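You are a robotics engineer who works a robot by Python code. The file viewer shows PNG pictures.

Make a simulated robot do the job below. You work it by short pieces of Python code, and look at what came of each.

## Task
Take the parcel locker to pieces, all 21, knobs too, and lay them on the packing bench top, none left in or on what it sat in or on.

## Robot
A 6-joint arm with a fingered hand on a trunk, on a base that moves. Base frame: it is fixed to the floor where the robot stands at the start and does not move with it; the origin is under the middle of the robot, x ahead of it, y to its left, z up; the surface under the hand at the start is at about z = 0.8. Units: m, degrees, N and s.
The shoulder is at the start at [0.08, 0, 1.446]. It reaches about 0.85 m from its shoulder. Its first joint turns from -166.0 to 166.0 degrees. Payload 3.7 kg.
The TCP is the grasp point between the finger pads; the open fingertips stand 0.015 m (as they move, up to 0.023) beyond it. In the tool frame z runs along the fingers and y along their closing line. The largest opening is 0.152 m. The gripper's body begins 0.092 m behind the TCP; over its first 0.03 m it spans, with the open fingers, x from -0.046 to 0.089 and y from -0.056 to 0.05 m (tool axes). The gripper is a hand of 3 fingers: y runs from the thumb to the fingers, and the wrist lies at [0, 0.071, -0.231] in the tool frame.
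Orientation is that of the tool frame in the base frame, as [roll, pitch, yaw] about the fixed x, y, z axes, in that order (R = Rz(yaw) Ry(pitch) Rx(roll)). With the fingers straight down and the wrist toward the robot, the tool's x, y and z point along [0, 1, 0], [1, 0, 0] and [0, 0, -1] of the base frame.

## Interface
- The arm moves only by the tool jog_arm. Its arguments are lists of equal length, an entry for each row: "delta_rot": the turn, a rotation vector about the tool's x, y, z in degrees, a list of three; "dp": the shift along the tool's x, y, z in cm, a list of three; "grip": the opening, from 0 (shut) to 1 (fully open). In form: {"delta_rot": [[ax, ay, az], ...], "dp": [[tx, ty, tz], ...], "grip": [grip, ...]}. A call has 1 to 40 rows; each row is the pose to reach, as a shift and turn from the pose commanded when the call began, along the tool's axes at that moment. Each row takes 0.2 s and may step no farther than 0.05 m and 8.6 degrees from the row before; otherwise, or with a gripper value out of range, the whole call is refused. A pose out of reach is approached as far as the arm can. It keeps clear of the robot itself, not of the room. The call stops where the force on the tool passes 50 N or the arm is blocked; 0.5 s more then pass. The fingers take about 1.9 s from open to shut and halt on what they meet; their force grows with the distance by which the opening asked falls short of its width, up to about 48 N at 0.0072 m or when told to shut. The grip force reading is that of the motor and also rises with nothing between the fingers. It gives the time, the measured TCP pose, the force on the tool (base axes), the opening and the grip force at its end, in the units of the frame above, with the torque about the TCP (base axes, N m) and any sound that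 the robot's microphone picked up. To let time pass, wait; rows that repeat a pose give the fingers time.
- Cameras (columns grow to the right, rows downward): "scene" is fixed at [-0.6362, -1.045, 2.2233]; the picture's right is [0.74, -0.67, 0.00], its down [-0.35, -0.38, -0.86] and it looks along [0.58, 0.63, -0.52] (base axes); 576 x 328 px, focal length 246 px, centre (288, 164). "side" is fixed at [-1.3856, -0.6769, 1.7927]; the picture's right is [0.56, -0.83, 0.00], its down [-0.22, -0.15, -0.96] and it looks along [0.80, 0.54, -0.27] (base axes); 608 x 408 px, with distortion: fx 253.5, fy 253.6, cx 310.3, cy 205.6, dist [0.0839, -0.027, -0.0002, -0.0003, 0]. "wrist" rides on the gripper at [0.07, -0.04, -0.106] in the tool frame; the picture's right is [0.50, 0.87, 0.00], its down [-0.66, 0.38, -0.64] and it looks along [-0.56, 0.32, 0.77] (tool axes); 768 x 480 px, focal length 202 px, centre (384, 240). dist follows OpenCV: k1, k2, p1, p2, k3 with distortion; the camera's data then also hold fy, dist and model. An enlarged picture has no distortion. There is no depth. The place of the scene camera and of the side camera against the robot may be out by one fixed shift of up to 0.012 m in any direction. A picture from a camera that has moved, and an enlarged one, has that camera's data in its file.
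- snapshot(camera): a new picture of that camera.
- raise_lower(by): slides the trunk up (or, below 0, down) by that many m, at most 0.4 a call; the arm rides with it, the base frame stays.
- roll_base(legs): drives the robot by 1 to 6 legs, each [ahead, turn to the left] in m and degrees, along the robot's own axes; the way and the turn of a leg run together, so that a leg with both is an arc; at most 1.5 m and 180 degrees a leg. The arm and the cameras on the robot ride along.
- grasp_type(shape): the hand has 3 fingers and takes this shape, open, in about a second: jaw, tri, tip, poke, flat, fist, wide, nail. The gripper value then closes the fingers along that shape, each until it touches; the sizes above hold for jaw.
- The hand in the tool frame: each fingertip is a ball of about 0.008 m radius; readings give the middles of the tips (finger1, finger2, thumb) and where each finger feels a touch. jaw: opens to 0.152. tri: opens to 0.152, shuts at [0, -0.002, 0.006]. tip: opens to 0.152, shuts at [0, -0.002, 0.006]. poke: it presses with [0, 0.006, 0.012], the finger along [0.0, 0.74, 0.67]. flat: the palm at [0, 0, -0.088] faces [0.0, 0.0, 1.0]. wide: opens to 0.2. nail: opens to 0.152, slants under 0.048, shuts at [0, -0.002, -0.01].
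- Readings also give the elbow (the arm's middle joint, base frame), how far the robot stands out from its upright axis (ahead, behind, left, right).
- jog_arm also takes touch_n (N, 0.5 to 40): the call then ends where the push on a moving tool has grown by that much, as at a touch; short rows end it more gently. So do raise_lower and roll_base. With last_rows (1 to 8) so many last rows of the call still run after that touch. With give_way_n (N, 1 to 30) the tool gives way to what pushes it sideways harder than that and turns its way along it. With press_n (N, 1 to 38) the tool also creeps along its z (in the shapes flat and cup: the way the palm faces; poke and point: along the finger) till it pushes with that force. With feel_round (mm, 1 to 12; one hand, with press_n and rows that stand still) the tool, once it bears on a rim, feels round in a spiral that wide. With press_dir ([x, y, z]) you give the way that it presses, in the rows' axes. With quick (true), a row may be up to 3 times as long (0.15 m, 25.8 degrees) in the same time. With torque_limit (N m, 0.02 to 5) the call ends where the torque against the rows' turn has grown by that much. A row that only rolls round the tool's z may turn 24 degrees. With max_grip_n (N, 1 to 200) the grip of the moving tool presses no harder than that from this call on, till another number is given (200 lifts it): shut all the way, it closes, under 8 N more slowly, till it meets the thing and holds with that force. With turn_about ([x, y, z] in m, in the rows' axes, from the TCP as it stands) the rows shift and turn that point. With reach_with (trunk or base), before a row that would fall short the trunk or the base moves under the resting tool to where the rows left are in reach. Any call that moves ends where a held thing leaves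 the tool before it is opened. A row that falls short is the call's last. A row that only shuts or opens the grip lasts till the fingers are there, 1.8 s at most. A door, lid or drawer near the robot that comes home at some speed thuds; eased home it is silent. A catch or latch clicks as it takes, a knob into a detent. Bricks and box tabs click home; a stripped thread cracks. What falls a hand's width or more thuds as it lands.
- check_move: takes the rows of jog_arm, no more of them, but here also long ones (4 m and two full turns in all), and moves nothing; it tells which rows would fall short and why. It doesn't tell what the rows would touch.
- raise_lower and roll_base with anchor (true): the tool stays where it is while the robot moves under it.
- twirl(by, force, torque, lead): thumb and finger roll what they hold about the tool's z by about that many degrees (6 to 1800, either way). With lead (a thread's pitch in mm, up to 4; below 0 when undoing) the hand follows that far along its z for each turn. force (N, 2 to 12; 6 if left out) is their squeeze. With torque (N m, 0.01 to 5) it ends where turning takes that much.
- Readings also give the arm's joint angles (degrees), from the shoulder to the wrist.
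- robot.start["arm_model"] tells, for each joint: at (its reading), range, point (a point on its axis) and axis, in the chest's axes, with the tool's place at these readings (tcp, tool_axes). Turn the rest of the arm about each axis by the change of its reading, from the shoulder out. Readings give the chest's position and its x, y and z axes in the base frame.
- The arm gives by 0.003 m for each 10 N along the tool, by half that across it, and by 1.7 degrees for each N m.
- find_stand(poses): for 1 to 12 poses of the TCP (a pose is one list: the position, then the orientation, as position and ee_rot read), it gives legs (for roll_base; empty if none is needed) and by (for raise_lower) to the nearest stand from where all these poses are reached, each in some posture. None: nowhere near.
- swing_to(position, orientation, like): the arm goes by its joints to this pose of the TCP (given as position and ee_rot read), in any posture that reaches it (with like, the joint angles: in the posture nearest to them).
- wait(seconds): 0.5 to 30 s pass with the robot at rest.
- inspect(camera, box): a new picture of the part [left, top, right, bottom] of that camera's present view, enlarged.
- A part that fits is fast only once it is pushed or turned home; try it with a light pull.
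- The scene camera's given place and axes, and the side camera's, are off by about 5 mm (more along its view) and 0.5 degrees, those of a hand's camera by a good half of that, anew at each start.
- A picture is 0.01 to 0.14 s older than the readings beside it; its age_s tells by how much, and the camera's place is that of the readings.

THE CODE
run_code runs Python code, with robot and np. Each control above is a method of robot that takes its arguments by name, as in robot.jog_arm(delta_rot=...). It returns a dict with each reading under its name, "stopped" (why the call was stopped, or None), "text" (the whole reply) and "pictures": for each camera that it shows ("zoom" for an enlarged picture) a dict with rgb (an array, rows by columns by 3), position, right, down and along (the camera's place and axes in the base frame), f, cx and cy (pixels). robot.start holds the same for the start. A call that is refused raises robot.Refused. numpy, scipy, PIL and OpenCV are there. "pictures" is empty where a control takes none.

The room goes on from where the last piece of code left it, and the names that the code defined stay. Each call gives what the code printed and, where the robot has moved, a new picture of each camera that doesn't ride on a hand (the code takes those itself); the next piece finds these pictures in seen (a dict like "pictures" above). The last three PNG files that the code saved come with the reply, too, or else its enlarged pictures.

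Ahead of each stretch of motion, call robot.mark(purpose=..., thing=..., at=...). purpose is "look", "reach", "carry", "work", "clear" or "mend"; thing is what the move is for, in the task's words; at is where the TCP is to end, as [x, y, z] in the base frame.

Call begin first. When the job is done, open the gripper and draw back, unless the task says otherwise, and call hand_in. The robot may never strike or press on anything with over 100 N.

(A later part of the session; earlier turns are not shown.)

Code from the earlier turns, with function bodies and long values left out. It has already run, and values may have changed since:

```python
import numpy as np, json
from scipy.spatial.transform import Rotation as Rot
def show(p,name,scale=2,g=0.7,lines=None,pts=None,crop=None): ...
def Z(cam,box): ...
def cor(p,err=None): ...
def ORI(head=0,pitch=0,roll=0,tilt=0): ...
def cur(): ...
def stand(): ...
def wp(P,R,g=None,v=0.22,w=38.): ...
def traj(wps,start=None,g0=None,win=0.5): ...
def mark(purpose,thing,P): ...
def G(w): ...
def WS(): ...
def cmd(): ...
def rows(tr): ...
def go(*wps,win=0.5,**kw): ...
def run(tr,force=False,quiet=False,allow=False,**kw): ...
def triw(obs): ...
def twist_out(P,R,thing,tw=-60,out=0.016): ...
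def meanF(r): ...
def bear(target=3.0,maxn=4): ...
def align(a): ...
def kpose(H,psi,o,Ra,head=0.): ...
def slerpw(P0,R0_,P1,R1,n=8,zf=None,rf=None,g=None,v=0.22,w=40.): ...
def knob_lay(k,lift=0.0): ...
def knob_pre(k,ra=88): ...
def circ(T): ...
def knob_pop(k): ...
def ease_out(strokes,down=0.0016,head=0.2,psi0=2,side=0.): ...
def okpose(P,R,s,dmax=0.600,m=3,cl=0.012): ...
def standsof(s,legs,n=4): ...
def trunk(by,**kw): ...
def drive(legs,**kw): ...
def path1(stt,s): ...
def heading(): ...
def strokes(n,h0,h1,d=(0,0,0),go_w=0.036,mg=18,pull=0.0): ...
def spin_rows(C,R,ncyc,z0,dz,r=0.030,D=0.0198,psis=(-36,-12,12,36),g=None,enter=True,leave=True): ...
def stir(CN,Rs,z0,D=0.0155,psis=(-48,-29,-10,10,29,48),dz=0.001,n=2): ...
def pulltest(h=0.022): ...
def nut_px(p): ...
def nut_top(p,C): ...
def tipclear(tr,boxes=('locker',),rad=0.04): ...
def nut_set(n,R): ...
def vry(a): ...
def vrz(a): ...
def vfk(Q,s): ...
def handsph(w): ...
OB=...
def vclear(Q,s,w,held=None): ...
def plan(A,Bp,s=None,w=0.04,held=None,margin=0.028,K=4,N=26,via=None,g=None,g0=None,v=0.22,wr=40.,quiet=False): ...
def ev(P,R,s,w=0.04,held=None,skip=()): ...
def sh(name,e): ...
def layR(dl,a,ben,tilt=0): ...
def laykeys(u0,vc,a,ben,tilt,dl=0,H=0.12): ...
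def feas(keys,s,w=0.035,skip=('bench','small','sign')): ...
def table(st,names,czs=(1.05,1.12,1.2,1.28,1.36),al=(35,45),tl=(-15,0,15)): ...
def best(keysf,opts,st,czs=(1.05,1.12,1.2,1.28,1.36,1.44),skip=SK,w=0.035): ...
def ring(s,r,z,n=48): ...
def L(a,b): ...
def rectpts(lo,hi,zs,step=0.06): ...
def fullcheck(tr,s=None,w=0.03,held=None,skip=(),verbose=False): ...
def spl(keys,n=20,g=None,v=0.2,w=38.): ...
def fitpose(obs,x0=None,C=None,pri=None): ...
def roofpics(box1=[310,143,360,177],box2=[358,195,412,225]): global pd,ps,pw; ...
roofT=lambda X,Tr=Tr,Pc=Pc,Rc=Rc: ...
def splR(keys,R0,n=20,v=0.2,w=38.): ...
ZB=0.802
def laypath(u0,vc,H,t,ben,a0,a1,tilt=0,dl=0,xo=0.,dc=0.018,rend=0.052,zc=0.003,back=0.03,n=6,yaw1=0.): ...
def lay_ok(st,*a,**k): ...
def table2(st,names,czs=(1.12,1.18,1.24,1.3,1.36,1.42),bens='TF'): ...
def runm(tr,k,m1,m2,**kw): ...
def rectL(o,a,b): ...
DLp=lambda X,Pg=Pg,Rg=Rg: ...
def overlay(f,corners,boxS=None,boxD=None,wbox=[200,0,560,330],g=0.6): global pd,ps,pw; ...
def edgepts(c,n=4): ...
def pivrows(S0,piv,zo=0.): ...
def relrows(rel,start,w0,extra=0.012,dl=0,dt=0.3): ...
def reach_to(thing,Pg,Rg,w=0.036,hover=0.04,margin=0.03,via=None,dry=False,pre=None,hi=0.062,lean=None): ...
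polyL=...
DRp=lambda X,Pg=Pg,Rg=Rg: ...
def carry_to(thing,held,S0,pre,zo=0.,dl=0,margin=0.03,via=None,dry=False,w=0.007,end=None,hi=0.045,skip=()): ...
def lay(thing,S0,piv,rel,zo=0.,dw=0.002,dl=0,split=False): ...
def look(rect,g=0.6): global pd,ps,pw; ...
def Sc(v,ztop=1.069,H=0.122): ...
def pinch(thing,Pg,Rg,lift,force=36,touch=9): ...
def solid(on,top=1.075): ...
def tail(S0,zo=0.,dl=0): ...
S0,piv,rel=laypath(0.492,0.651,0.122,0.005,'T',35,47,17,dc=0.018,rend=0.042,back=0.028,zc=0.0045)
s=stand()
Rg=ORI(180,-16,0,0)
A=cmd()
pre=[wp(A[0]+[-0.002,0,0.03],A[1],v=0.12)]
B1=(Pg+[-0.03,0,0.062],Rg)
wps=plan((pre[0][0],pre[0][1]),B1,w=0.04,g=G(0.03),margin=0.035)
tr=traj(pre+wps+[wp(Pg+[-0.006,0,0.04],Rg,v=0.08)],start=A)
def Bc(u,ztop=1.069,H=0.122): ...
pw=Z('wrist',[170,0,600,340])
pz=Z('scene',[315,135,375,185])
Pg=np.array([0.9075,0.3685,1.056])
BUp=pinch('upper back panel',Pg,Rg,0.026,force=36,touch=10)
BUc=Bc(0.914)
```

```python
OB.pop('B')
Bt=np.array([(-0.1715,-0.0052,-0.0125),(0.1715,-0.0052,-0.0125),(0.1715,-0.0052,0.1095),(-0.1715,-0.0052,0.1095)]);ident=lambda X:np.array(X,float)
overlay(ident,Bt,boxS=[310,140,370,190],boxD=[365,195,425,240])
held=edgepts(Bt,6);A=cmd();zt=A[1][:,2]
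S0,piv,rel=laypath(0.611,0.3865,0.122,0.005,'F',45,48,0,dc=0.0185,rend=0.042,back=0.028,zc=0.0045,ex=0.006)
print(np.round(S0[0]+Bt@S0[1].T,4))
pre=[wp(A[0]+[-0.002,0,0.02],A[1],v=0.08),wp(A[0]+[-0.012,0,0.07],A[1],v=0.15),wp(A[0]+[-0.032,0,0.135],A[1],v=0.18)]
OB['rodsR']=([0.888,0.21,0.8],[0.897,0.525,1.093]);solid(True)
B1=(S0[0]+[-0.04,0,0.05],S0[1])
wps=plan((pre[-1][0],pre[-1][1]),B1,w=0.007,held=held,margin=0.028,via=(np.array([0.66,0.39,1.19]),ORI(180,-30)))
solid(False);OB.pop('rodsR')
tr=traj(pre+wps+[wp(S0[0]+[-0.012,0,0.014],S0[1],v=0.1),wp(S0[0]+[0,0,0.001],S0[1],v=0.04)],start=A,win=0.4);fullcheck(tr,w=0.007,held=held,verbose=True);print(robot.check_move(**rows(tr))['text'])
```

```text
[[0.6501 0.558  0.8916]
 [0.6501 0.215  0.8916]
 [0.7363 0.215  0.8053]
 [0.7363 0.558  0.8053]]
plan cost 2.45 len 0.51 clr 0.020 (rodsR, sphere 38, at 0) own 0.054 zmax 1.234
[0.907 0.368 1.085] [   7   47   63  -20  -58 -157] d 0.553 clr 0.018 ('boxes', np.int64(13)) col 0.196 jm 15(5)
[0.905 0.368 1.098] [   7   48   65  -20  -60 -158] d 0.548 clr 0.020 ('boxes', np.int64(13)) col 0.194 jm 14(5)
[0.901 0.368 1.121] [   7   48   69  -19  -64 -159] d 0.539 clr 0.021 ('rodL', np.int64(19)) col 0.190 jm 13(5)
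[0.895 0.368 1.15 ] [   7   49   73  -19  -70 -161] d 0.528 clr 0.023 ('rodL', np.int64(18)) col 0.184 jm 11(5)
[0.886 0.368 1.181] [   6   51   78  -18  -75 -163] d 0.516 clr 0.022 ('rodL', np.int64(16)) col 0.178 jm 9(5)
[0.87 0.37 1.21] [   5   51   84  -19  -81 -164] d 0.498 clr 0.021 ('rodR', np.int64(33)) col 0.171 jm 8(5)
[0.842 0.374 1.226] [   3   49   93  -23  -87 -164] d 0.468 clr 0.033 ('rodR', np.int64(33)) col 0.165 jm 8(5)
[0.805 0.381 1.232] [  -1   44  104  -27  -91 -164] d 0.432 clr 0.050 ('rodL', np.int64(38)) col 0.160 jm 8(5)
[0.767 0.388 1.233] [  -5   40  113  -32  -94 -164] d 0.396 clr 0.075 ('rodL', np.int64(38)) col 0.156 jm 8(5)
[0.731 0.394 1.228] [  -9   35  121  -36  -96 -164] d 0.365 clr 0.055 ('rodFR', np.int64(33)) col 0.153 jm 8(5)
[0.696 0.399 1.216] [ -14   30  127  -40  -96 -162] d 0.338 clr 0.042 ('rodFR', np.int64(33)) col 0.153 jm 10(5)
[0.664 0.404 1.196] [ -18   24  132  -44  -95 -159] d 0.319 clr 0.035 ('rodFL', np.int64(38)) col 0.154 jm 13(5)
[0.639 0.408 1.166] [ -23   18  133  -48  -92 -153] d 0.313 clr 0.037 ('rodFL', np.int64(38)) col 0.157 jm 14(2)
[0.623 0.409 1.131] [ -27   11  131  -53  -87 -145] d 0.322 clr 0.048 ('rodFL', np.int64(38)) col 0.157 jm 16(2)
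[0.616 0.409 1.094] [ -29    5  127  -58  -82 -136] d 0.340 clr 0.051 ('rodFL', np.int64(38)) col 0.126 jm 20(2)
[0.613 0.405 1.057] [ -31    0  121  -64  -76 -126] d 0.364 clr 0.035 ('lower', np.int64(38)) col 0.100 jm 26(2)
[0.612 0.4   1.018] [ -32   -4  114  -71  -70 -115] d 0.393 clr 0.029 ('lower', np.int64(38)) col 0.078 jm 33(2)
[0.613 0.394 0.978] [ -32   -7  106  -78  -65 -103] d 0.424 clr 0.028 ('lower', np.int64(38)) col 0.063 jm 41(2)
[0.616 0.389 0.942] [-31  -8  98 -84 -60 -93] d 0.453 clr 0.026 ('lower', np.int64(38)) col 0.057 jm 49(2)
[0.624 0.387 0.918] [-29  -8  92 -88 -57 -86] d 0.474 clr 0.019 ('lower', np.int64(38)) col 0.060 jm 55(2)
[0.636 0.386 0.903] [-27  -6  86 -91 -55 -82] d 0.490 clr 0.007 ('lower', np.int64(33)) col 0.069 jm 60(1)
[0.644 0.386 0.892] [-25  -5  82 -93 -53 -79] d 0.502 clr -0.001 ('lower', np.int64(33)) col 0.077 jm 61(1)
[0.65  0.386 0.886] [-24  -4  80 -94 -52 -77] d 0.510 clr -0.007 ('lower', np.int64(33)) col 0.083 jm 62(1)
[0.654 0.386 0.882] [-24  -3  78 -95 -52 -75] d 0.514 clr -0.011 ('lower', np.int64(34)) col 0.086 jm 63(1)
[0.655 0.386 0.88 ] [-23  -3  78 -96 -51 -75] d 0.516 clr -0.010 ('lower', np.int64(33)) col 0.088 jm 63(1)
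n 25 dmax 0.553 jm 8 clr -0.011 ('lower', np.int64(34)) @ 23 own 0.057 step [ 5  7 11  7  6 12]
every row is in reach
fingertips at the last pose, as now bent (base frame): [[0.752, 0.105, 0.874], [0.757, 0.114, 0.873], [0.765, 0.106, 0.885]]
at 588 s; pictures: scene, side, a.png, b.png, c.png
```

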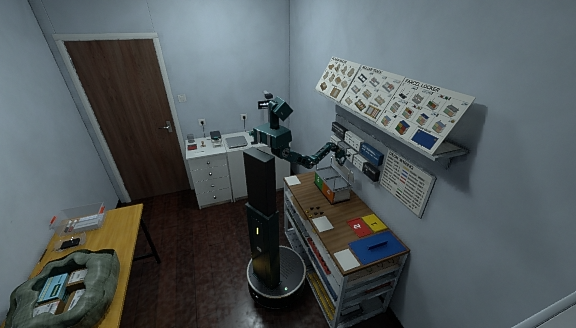

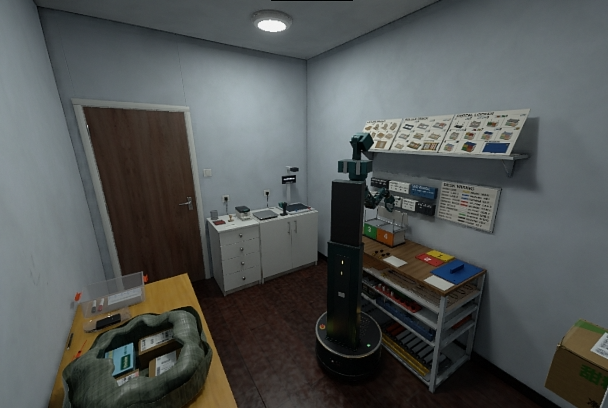

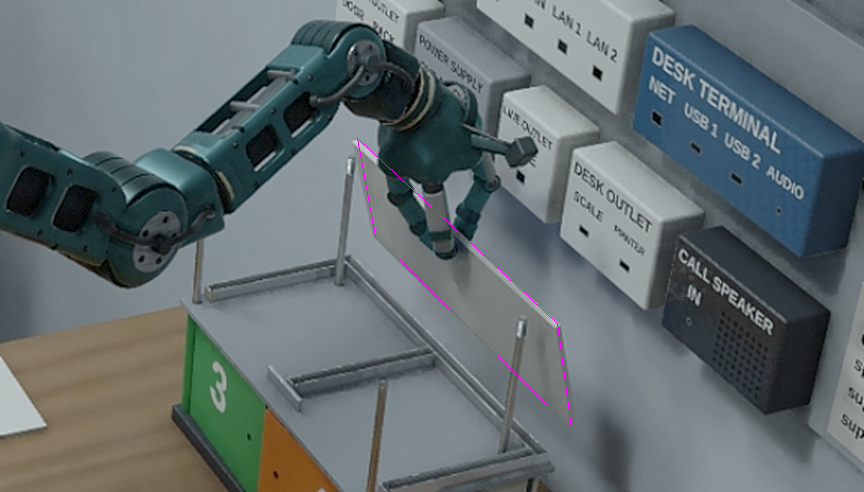

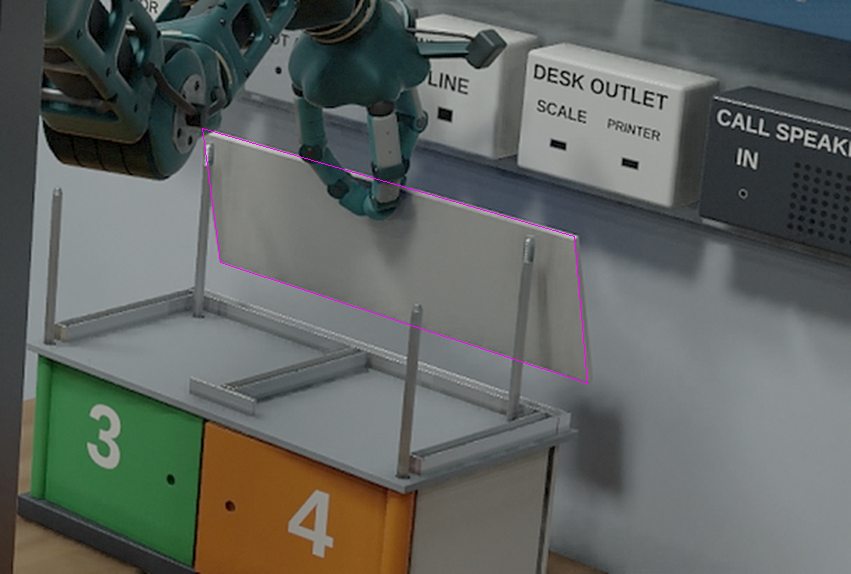

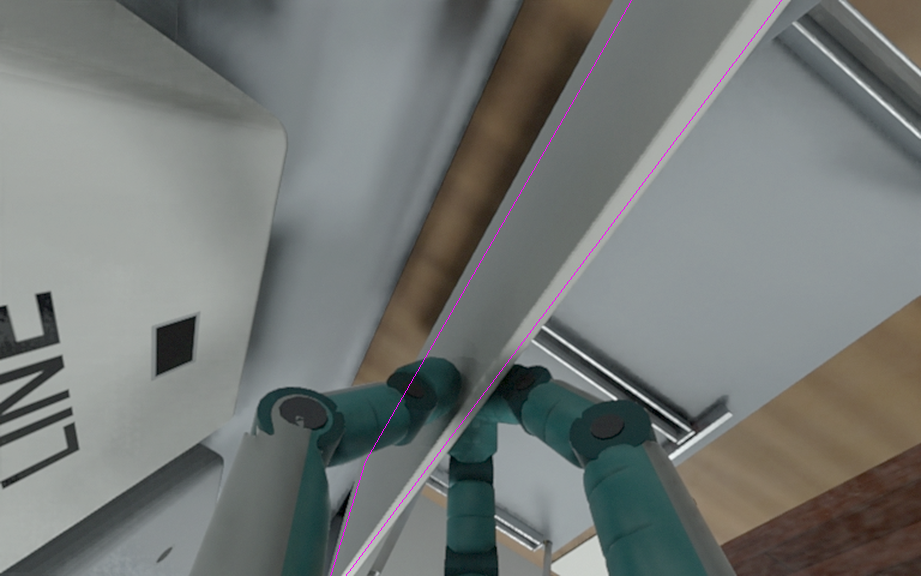

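```python
tr=traj(pre+wps+[wp(S0[0]+[-0.018,0,0.018],S0[1],v=0.1)],start=A,win=0.4)
mark('carry','upper back panel',piv[-1][0]);run(tr)
overlay(ident,Bt,boxS=[292,170,344,215],boxD=[350,210,410,255])
P,R=cur();X=[P+R@c for c in Bt]
show(cor(WS()),'c.png',1.6,lines=polyL(X)+[L([0.737,v,0.8206],[0.737,v+0.04,0.8206]) for v in np.arange(0.189,0.53,0.04)]+[L([0.737,v,ZB],[0.737,v+0.04,ZB]) for v in np.arange(0.189,0.53,0.04)])
```

```text
rows 22 OK lo [ -32   -8   63  -92  -96 -164] hi [  7  51 133 -18 -54 -80] step [ 5  7 11  7  6 12] dmax 0.553 clr 0.038 h0/boxes @ 0
t 593.2 P [0.6375 0.3854 0.8962] z [ 0.705  0.004 -0.71 ] y [-0.71   0.001 -0.705] F [ 0.7 -1.2 -0.8] M [-0.04  0.06 -0.03] w 0.007 ff 36.1 q [-26  -6  85 -92 -54 -80] stand [ 0.207  0.144 27.837  1.436] stopped None ['touch: [-, -, [-0.0003, -0.008, 0.0053]]', "joints allow a turn about the tool's z of: [290.0, -40.0]", 'stops so far: 1, the hardest at 52 N']
at 593 s; pictures: scene, side, a.png, b.png, c.png
```

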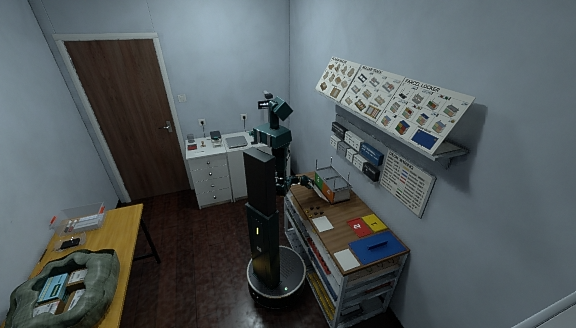

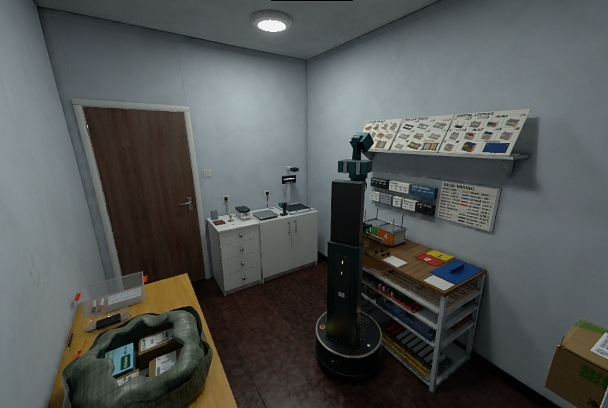

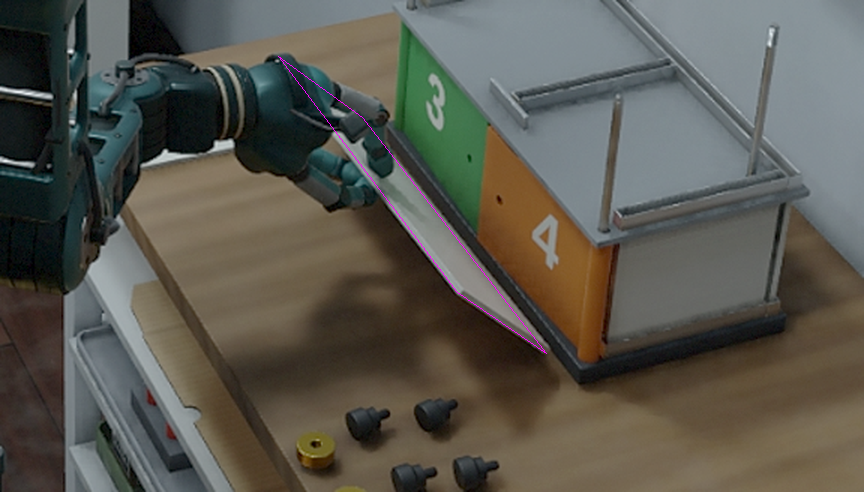

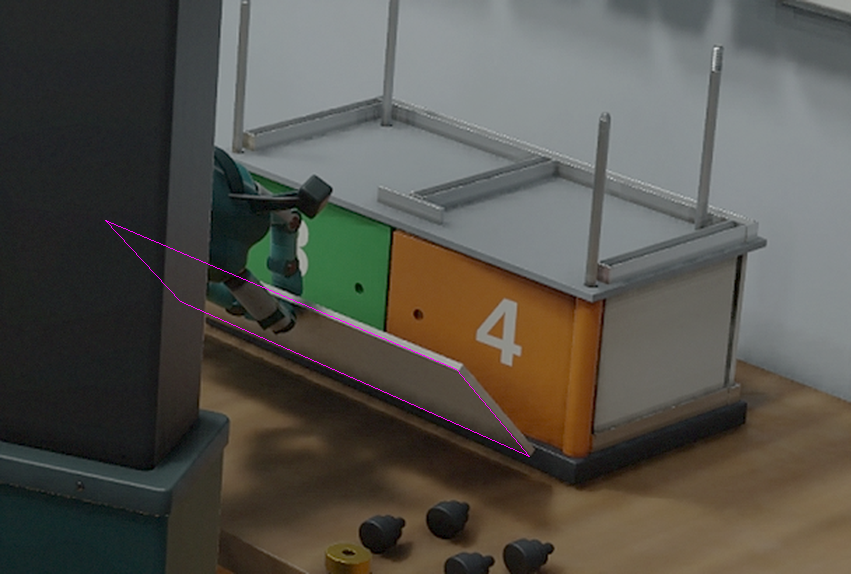

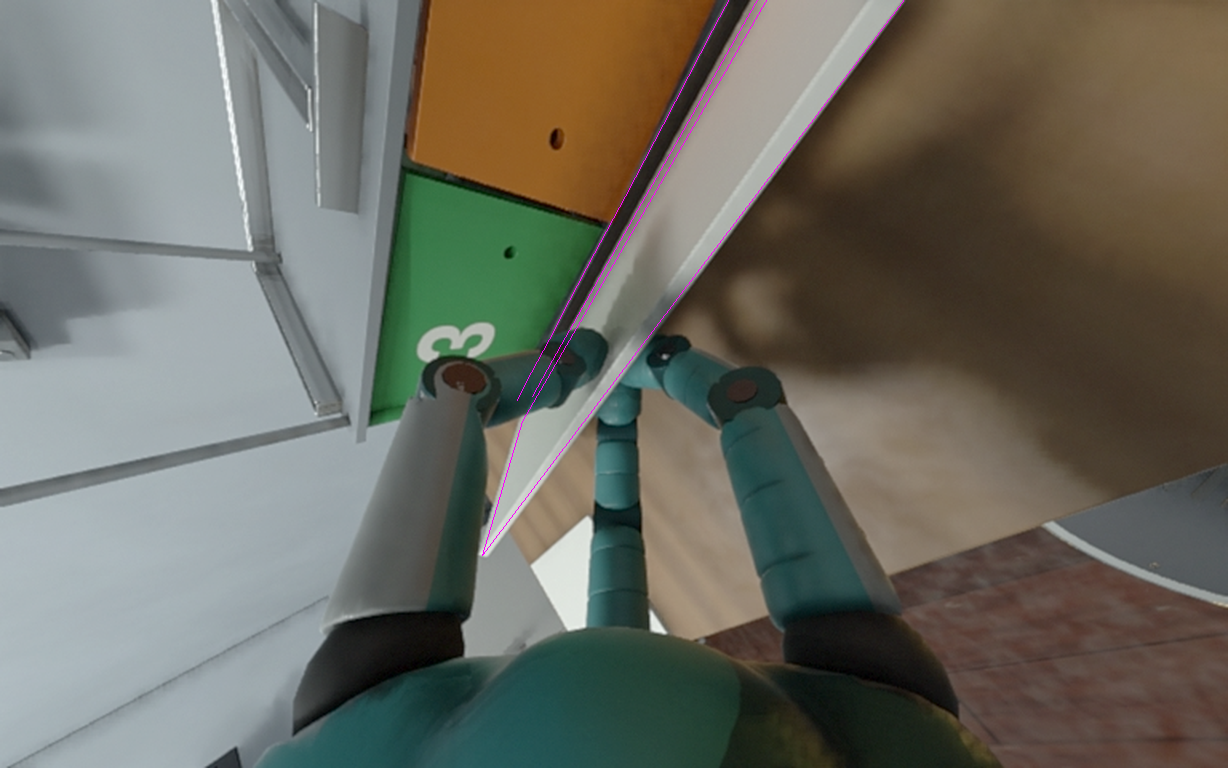

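```python
S0,piv,rel=laypath(0.6085,0.3865,0.122,0.005,'F',45,48,0,dc=0.0185,rend=0.042,back=0.028,zc=0.004,ex=0.006)
go(wp(S0[0]+[-0.003,0,0.005],S0[1],v=0.05),wp(S0[0]+[0,0,-0.0005],S0[1],v=0.03),win=0.3)
tr2=lay('upper back panel',S0,piv,rel,dw=0.,split=True)
look((0.6095,0.7315,0.215,0.558))
```

```text
rows 5 OK lo [-26  -5  78 -96 -54 -80] hi [-24  -3  84 -92 -52 -75] step [1 1 2 1 1 2] dmax 0.516 clr 0.072 elbow/column @ 0
t 594.5 P [0.6526 0.3877 0.8777] z [ 0.711 -0.002 -0.703] y [-0.703 -0.001 -0.711] F [-0.3  0.8 -2.3] M [-0.04  0.1  -0.05] w 0.007 ff 36.4 q [-24  -3  77 -96 -52 -74] stand [ 0.207  0.145 27.837  1.436] stopped None ['touch: [-, -, [-0.0004, -0.0087, 0.0052]]', "joints allow a turn about the tool's z of: [290.0, -40.0]", 'stops so far: 1, the hardest at 52 N']
rows 9 OK lo [-28  -3  67 -98 -56 -74] hi [-24  -2  77 -96 -52 -65] step [1 1 2 1 1 2] dmax 0.544 clr 0.057 h1/bench @ 8
t 596.8 P [0.6238 0.3872 0.8275] z [ 0.674 -0.001 -0.738] y [-0.738  0.001 -0.674] F [ 0.1  0.  -0.5] M [-0.01  0.02  0.02] w 0.0301 ff 0.0 q [-28  -2  66 -98 -56 -64] stand [ 0.207  0.145 27.832  1.436] stopped None ['touch: [[0.0263, 0.0082, -0.002], -, -]', "joints allow a turn about the tool's z of: [290.0, -50.0]", 'stops so far: 1, the hardest at 52 N']
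: [[0.0208, 0.0114, 0.0056], [-0.023, 0.0128, 0.0057], [-0.0003, -0.0206, 0.0056]]
touch: [[0.0263, 0.0082, -0.002], -, -]
at 597 s; pictures: scene, side, a.png, b.png, c.png
```

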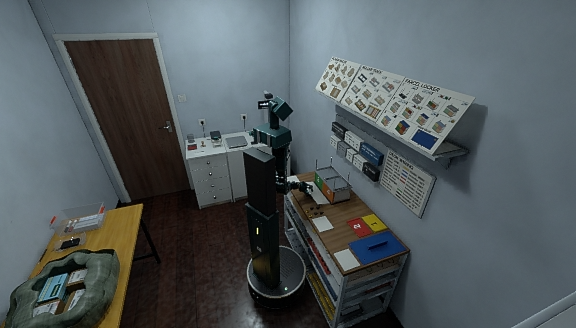

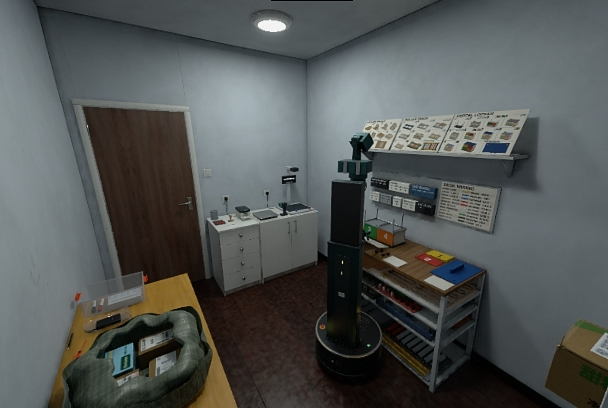

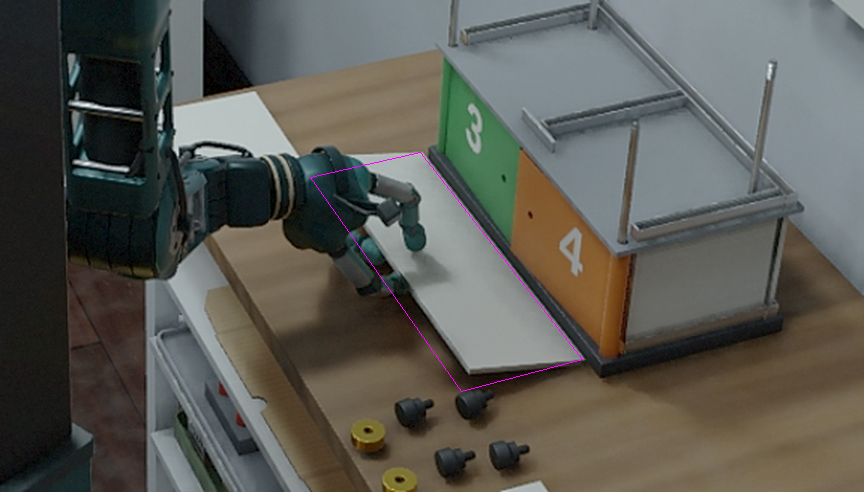

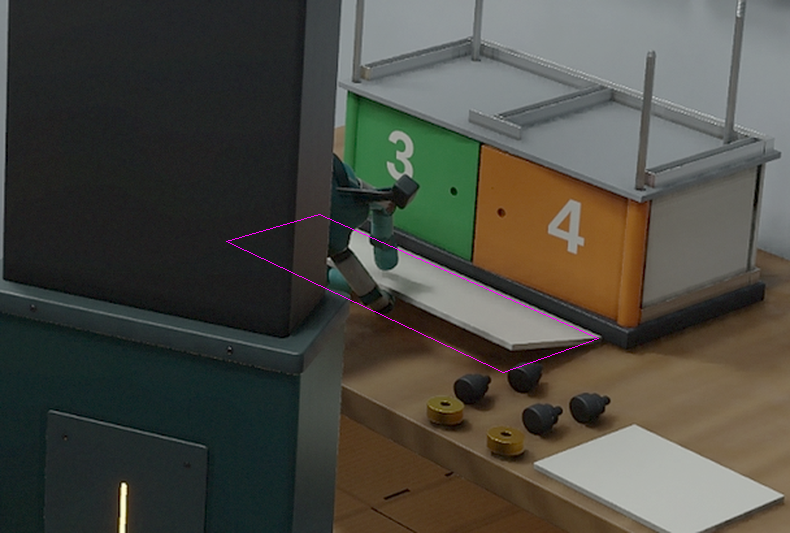

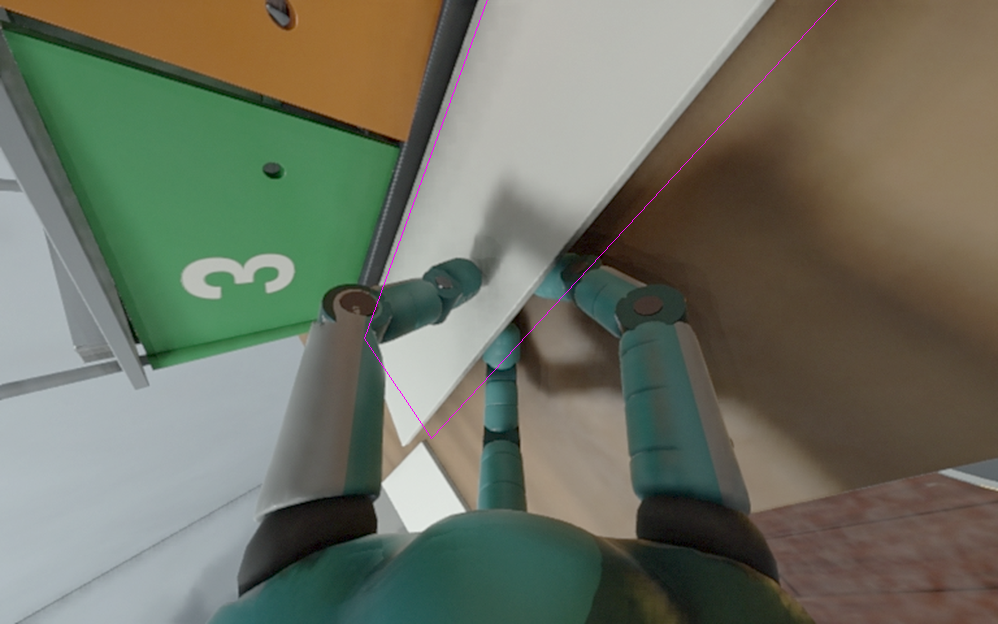

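```python
mark('clear','upper back panel',rel[-1][0]);r=run(tr2)
look((0.6095,0.7315,0.215,0.558))
```

```text
rows 9 OK lo [-32  -4  67 -98 -59 -68] hi [-28  -2  71 -95 -55 -65] step [1 0 1 1 1 0] dmax 0.544 clr 0.057 h1/bench @ 0
t 599.1 P [0.6039 0.3854 0.8354] z [ 0.668  0.001 -0.744] y [-0.744  0.002 -0.668] F [-0.4 -0.2 -0.3] M [-0.01  0.01  0.01] w 0.0675 ff 0.1 q [-32  -4  71 -95 -59 -68] stand [ 0.207  0.144 27.832  1.436] stopped None ["joints allow a turn about the tool's z of: [280.0, -50.0]", 'stops so far: 1, the hardest at 52 N']
at 599 s; pictures: scene, side, a.png, b.png, c.png
```

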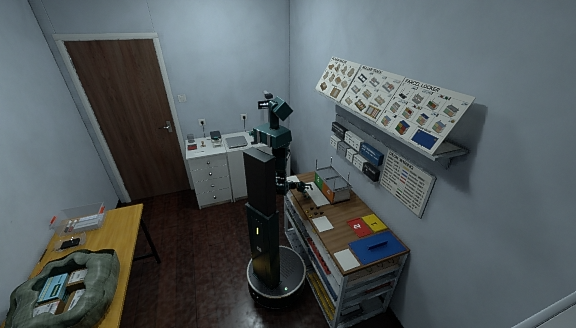

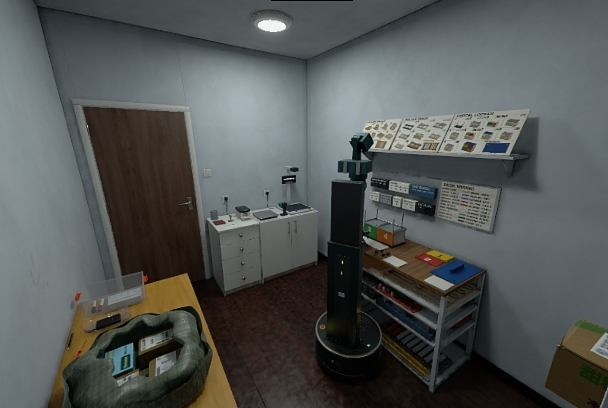

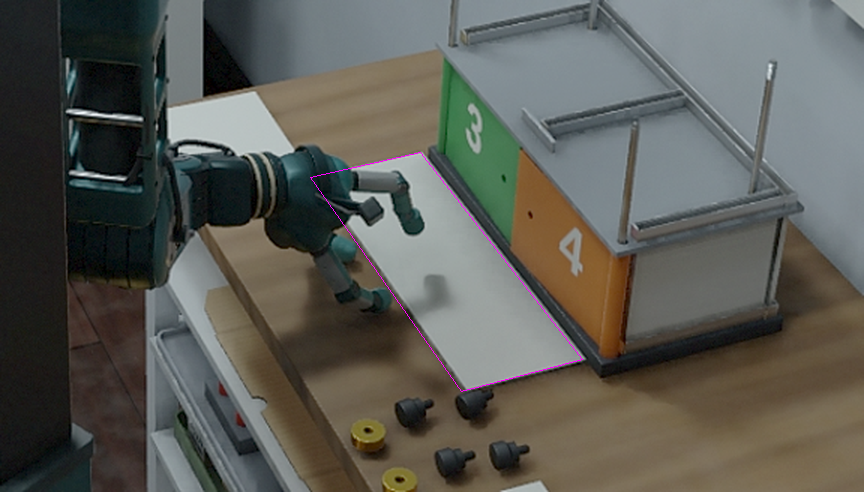

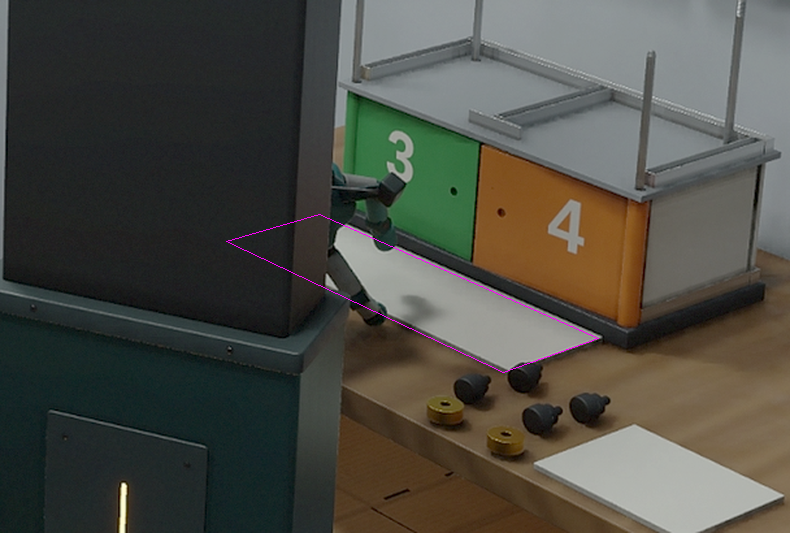

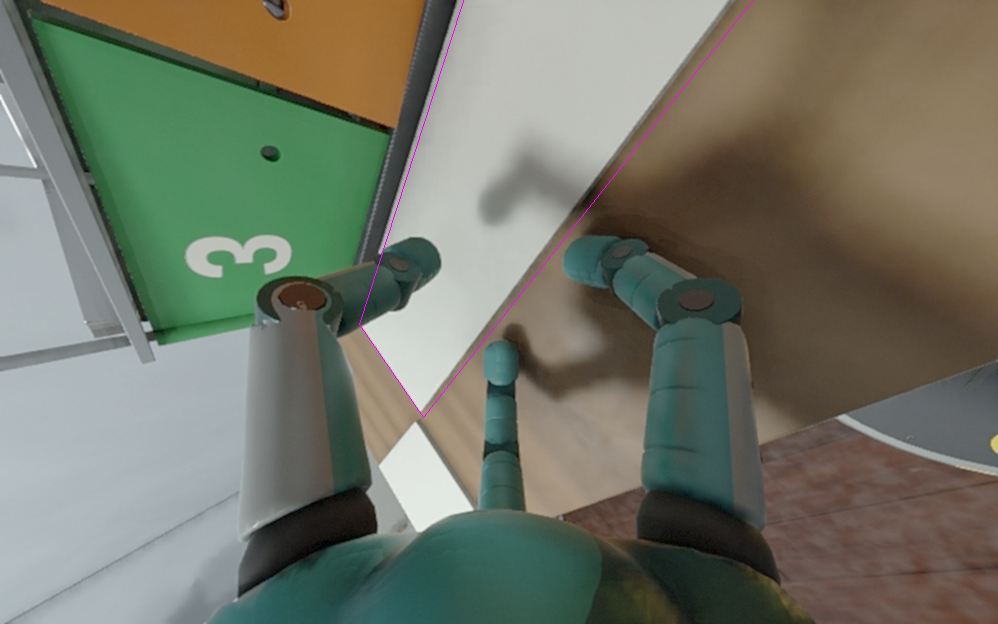

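```python
OB['b1']=([0.61,0.215,0.8],[0.734,0.558,0.808])
ps=Z('scene',[320,165,350,190]);pd=Z('side',[372,215,402,236])
ln=rectL([0.758,0.363,0.958],[0.148,0,0],[0,0.011,0])+[L([0.758,0.363,0.946],[0.906,0.363,0.946])]+rectL([0.7355,0.188,0.946],[0.19,0,0],[0,0.36,0])
show(cor(ps),'a.png',2.2,g=0.6,lines=ln);show(cor(pd),'b.png',2.2,g=0.6,lines=ln)
s=stand();Rg=ORI(-90);Pg=np.array([0.835,0.361,0.9615])
for cz in (1.28,1.305,1.33):
    s_=s[:3]+(cz,);sh('pick %.3f'%cz,ev(Pg,Rg,s_,0.036,skip=['lower']));sh('  +.03',ev(Pg+[0,0,0.03],Rg,s_,0.036));
for cz in (1.30,1.34,1.38):
    s_=s[:3]+(cz,);sh('place %.3f'%cz,ev([0.8175,0.0755,0.823],ORI(180),s_,0.02,skip=['bench']));sh('  +.05',ev([0.80,0.05,0.873],ORI(180),s_,0.02))
```

```text
pick 1.280 [ 17  59  51  40 -99 111] d 0.575 clr 0.052 ('boxes', np.int64(5)) col 0.367 jm 16(4)
  +.03 [  17   61   54   40 -102  114] d 0.571 clr 0.017 ('lower', np.int64(6)) col 0.372 jm 13(4)
pick 1.305 [ 17  58  49  39 -96 109] d 0.579 clr 0.052 ('boxes', np.int64(5)) col 0.364 jm 19(4)
  +.03 [ 17  59  52  40 -99 112] d 0.574 clr 0.017 ('lower', np.int64(6)) col 0.368 jm 16(4)
pick 1.330 [ 17  57  45  39 -92 106] d 0.584 clr 0.052 ('boxes', np.int64(5)) col 0.362 jm 23(4)
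  +.03 [ 17  58  49  39 -96 109] d 0.578 clr 0.017 ('lower', np.int64(6)) col 0.364 jm 19(4)
place 1.300 [ 41  34  68   9 -63 166] d 0.541 clr 0.057 ('lower', np.int64(10)) col 0.237 jm 6(5)
  +.05 [ 44  33  80  11 -74 164] d 0.510 clr 0.056 ('bench', np.int64(6)) col 0.228 jm 8(5)
place 1.340 [ 41  34  59  10 -54 164] d 0.560 clr 0.057 ('lower', np.int64(10)) col 0.237 jm 8(5)
  +.05 [ 44  32  74  11 -67 163] d 0.527 clr 0.056 ('bench', np.int64(6)) col 0.222 jm 9(5)
place 1.380 [ 41  35  47  12 -44 162] d 0.581 clr 0.057 ('lower', np.int64(10)) col 0.244 jm 10(5)
  +.05 [ 44  31  66  12 -59 161] d 0.546 clr 0.056 ('bench', np.int64(6)) col 0.220 jm 11(5)
at 599 s; pictures: a.png, b.png
```

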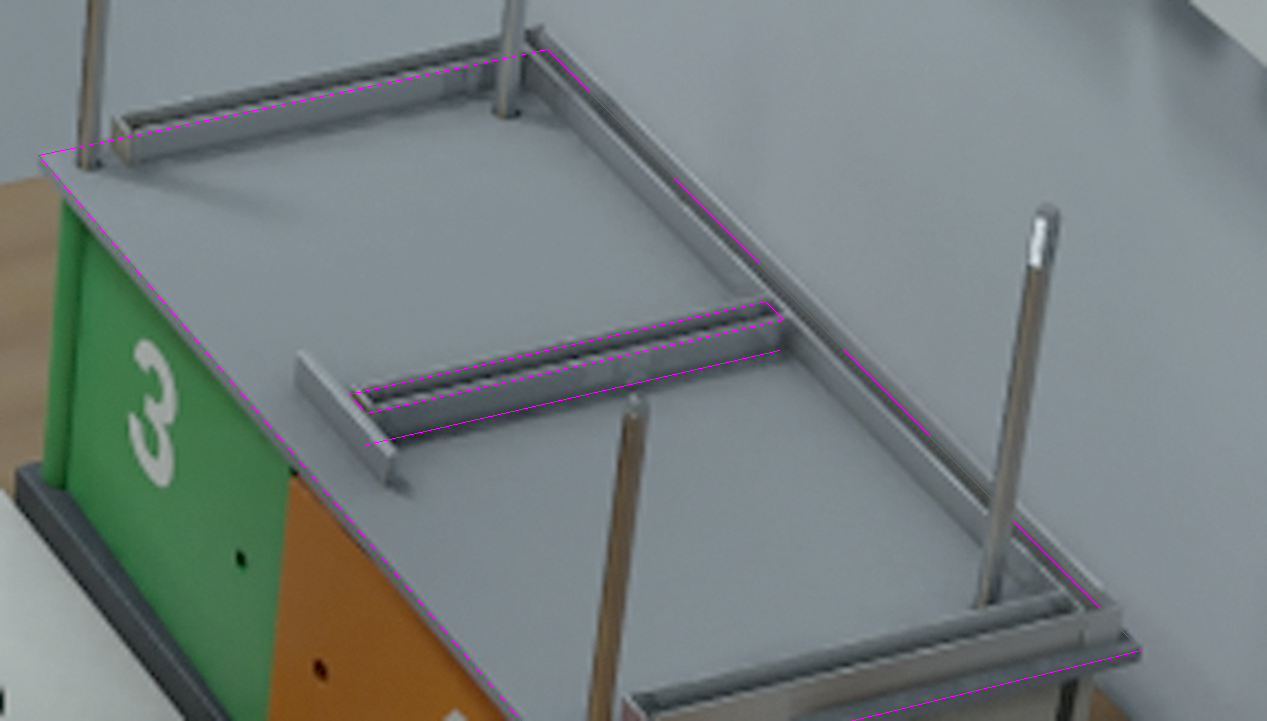

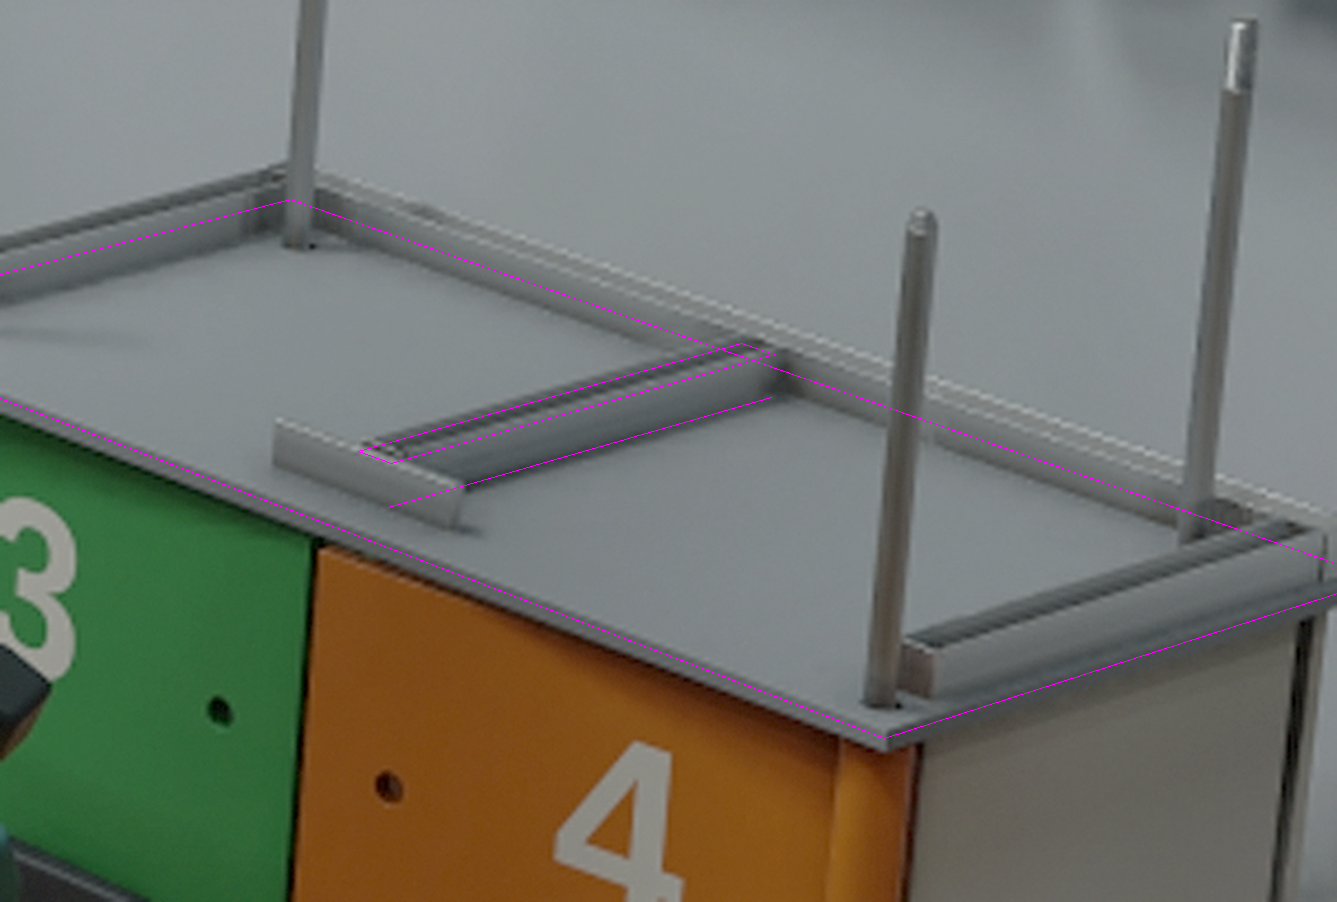

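```python
A=cmd();dz=stand()[3]-1.305
pre=[wp(A[0]+[-0.006,0,0.03],A[1],v=0.12)]
B1=(Pg+[0,0,dz+0.026],Rg)
wps=plan((pre[0][0],pre[0][1]),B1,w=0.045,g=G(0.038),margin=0.04,wr=48)
tr=traj(pre+wps,start=A);fullcheck(tr[2:],w=0.045,verbose=True);print(len(tr),robot.check_move(**rows(tr[:40]))['text'])
```

```text
plan cost 5.24 len 0.36 clr 0.038 (bench, sphere 6, at 0) own 0.062 zmax 1.119
[0.603 0.386 0.868] [-33  -7  82 -89 -62 -73] d 0.504 clr 0.038 ('b1', np.int64(6)) col 0.065 jm 53(4)
[0.608 0.386 0.881] [-32  -7  84 -87 -66 -69] d 0.498 clr 0.046 ('b1', np.int64(6)) col 0.066 jm 49(4)
[0.614 0.386 0.891] [-32  -6  85 -85 -70 -64] d 0.494 clr 0.052 ('b1', np.int64(6)) col 0.070 jm 45(4)
[0.62  0.386 0.902] [-31  -5  86 -83 -73 -59] d 0.490 clr 0.060 ('b1', np.int64(6)) col 0.074 jm 42(4)
[0.627 0.387 0.912] [-31  -4  88 -81 -77 -54] d 0.487 clr 0.068 ('b1', np.int64(6)) col 0.079 jm 38(4)
[0.633 0.387 0.923] [-30  -3  88 -79 -81 -48] d 0.484 clr 0.066 ('lower', np.int64(12)) col 0.085 jm 34(4)
[0.639 0.387 0.933] [-30  -2  89 -77 -85 -43] d 0.481 clr 0.062 ('lower', np.int64(12)) col 0.091 jm 30(4)
[0.645 0.387 0.943] [-29  -1  90 -75 -89 -37] d 0.479 clr 0.059 ('lower', np.int64(12)) col 0.098 jm 26(4)
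[0.651 0.386 0.953] [-29   1  91 -72 -92 -32] d 0.477 clr 0.053 ('lower', np.int64(9)) col 0.105 jm 23(4)
[0.658 0.386 0.963] [-28   2  92 -69 -95 -26] d 0.474 clr 0.050 ('lower', np.int64(9)) col 0.112 jm 20(4)
[0.664 0.386 0.973] [-27   4  92 -66 -98 -20] d 0.472 clr 0.049 ('lower', np.int64(9)) col 0.121 jm 17(4)
[0.671 0.385 0.983] [ -26    5   93  -62 -101  -14] d 0.469 clr 0.048 ('lower', np.int64(12)) col 0.130 jm 14(4)
[0.678 0.385 0.993] [ -25    7   94  -59 -103   -7] d 0.467 clr 0.046 ('lower', np.int64(12)) col 0.139 jm 12(4)
[0.686 0.384 1.002] [ -24    9   94  -55 -105   -1] d 0.465 clr 0.041 ('lower', np.int64(6)) col 0.149 jm 10(4)
[0.694 0.383 1.011] [ -23   10   95  -51 -107    6] d 0.463 clr 0.040 ('lower', np.int64(6)) col 0.159 jm 8(4)
[0.702 0.383 1.019] [ -21   12   95  -47 -108   12] d 0.462 clr 0.040 ('lower', np.int64(12)) col 0.170 jm 7(4)
[0.711 0.382 1.026] [ -19   14   95  -42 -109   19] d 0.462 clr 0.039 ('lower', np.int64(12)) col 0.182 jm 6(4)
[0.72  0.381 1.033] [ -18   17   95  -37 -110   26] d 0.462 clr 0.039 ('lower', np.int64(12)) col 0.194 jm 5(4)
[0.73  0.38  1.039] [ -16   19   95  -32 -110   32] d 0.464 clr 0.041 ('lower', np.int64(12)) col 0.208 jm 5(4)
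[0.74  0.379 1.044] [ -14   21   94  -27 -111   39] d 0.466 clr 0.044 ('lower', np.int64(12)) col 0.222 jm 4(4)
[0.75  0.378 1.049] [ -12   24   93  -22 -111   46] d 0.471 clr 0.049 ('lower', np.int64(12)) col 0.238 jm 4(4)
[0.76  0.377 1.054] [  -9   27   91  -17 -111   53] d 0.476 clr 0.054 ('lower', np.int64(12)) col 0.254 jm 4(4)
[0.77  0.376 1.058] [  -7   30   89  -11 -111   59] d 0.483 clr 0.041 ('rodFL', np.int64(5)) col 0.270 jm 4(4)
[0.78  0.375 1.063] [  -5   34   86   -5 -111   66] d 0.492 clr 0.039 ('rodFL', np.int64(5)) col 0.287 jm 4(4)
[0.789 0.374 1.068] [  -2   37   83    1 -111   73] d 0.501 clr 0.054 ('rodFL', np.int64(5)) col 0.303 jm 4(4)
[0.798 0.372 1.074] [   1   40   79    6 -110   80] d 0.512 clr 0.077 ('rodFL', np.int64(5)) col 0.318 jm 5(4)
[0.806 0.371 1.081] [   3   44   75   12 -110   86] d 0.523 clr 0.091 ('lower', np.int64(12)) col 0.332 jm 5(4)
[0.813 0.369 1.088] [   6   47   71   18 -108   92] d 0.534 clr 0.102 ('rodFL', np.int64(13)) col 0.343 jm 7(4)
[0.819 0.367 1.096] [   9   51   66   24 -106   98] d 0.545 clr 0.099 ('boxes', np.int64(7)) col 0.353 jm 9(4)
[0.825 0.365 1.104] [  12   54   61   30 -104  103] d 0.557 clr 0.080 ('boxes', np.int64(5)) col 0.360 jm 11(4)
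[0.83  0.363 1.112] [  15   57   56   35 -101  108] d 0.567 clr 0.060 ('boxes', np.int64(5)) col 0.365 jm 14(4)
[0.834 0.361 1.117] [ 16  58  53  39 -99 111] d 0.573 clr 0.049 ('boxes', np.int64(5)) col 0.367 jm 16(4)
[0.835 0.361 1.119] [ 17  59  51  40 -99 112] d 0.575 clr 0.045 ('boxes', np.int64(5)) col 0.367 jm 16(4)
n 33 dmax 0.575 jm 4 clr 0.038 ('b1', np.int64(6)) @ 0 own 0.065 step [3 4 5 6 4 7]
35 would fall short: row 23, 24, 25, 26, 27, 28, 29, 30, 31, 32, 33, 34, 35 (row 23: joint 6 at its end (1 is at the shoulder); short by 0.006 m and 151.0 degrees; another posture of the arm reaches the last pose; with reach_with the robot looks for a place from which the rows are in reach)
fingertips at the last pose, as now bent (base frame): [[0.936, -0.014, 1.113], [0.87, 0.013, 1.113], [0.927, 0.058, 1.113]]
at 599 s; pictures: scene, side
```

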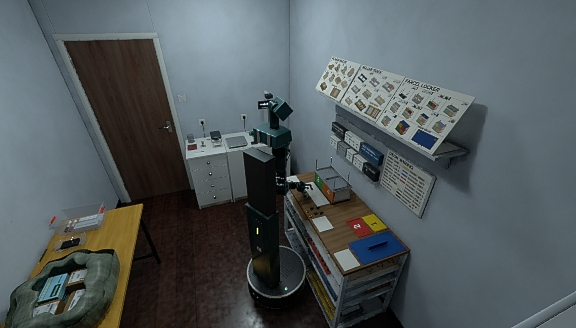

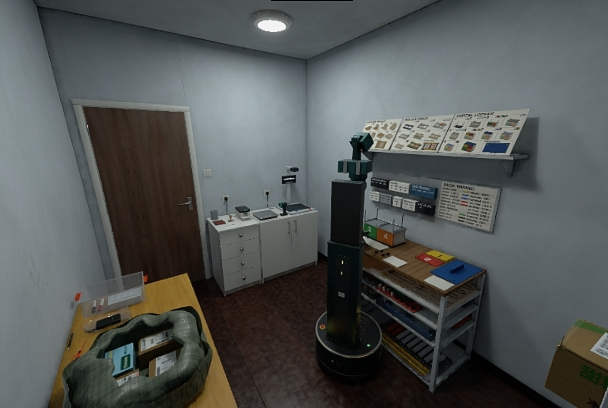

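```python
def rows(tr):
    P0,R0_=cmd();rv=[];prev=np.zeros(3)
    for P,R,g in tr:
        v=np.degrees(Rot.from_matrix(R0_.T@R).as_rotvec());n=np.linalg.norm(v)
        if n>1e-6:
            v2=v*(1-360/n)
            if np.linalg.norm(v2-prev)<np.linalg.norm(v-prev): v=v2
        rv.append(v.round(3).tolist());prev=v
    return dict(delta_rot=rv,dp=[(100*R0_.T@(P-P0)).round(3).tolist() for P,R,g in tr],grip=[round(g,4) for P,R,g in tr])
wps=[wp(w_[0],w_[1],w_[2],w_[3],41) for w_ in wps]
tr=traj(pre+wps,start=A);rw=rows(tr);print(len(tr),np.round(np.linalg.norm(np.diff(rw['delta_rot'],axis=0),axis=1),1))
print(robot.check_move(**rows(tr[:40]))['text'])
```

```text
40 [ 0.8  3.9  6.9  7.7  7.6  7.7  7.7  7.7  7.7  7.7  7.7  7.7  7.9  8.
  8.   7.9  7.9  7.9  7.8  7.8  7.8  7.8  7.8  7.8  7.9  8.   8.3  8.6
  9.1  9.6 10.3 11.1 12.1 13.3 14.6 16.  16.4 11.1  4.1]
every row is in reach
fingertips at the last pose, as now bent (base frame): [[0.936, -0.014, 1.113], [0.87, 0.013, 1.113], [0.927, 0.058, 1.113]]
at 599 s; pictures: scene, side
```

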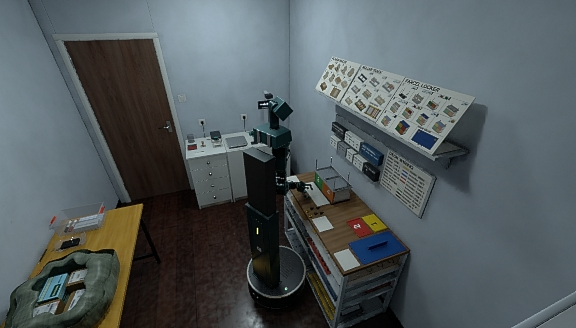

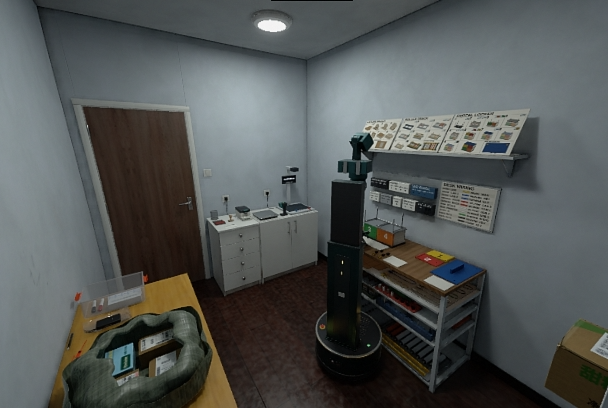

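```python
mark('reach','shelf',Pg)
try: run(tr,force=True)
except robot.Refused as e:
    print('refused',e);run(tr[:20],force=True,quiet=True);run(tr[20:],force=True)
trunk(-dz)
pw=Z('wrist',[270,80,500,300]);show(cor(pw),'a.png',1.6,lines=ln)
```

```text
rows 40 OK lo [ -33   -7   51  -94 -111  -73] hi [ 17  59  95  40 -59 112] step [2 3 4 5 3 6] dmax 0.575 clr 0.016 h0/locker @ 28
t 607.6 P [0.8353 0.3596 1.1183] z [ 0.002 -0.003 -1.   ] y [-0.001 -1.     0.003] F [-1.   0.3 -0.9] M [-0.02 -0.01  0.01] w 0.039 ff 0.1 q [ 17  59  52  40 -99 112] stand [ 0.207  0.145 27.837  1.436] stopped None ["joints allow a turn about the tool's z of: [60.0, -20.0]", 'stops so far: 1, the hardest at 52 N']
t 609.8 P [0.8351 0.3601 0.9895] z [ 0.003 -0.002 -1.   ] y [ 0.001 -1.     0.002] F [-0.1 -0.2  0.9] M [ 0.01 -0.02 -0.01] w 0.039 ff 0.1 q [ 17  59  52  40 -99 112] stand [ 0.207  0.145 27.832  1.305] stopped None ['stops so far: 1, the hardest at 52 N']
at 610 s; pictures: scene, side, a.png
```

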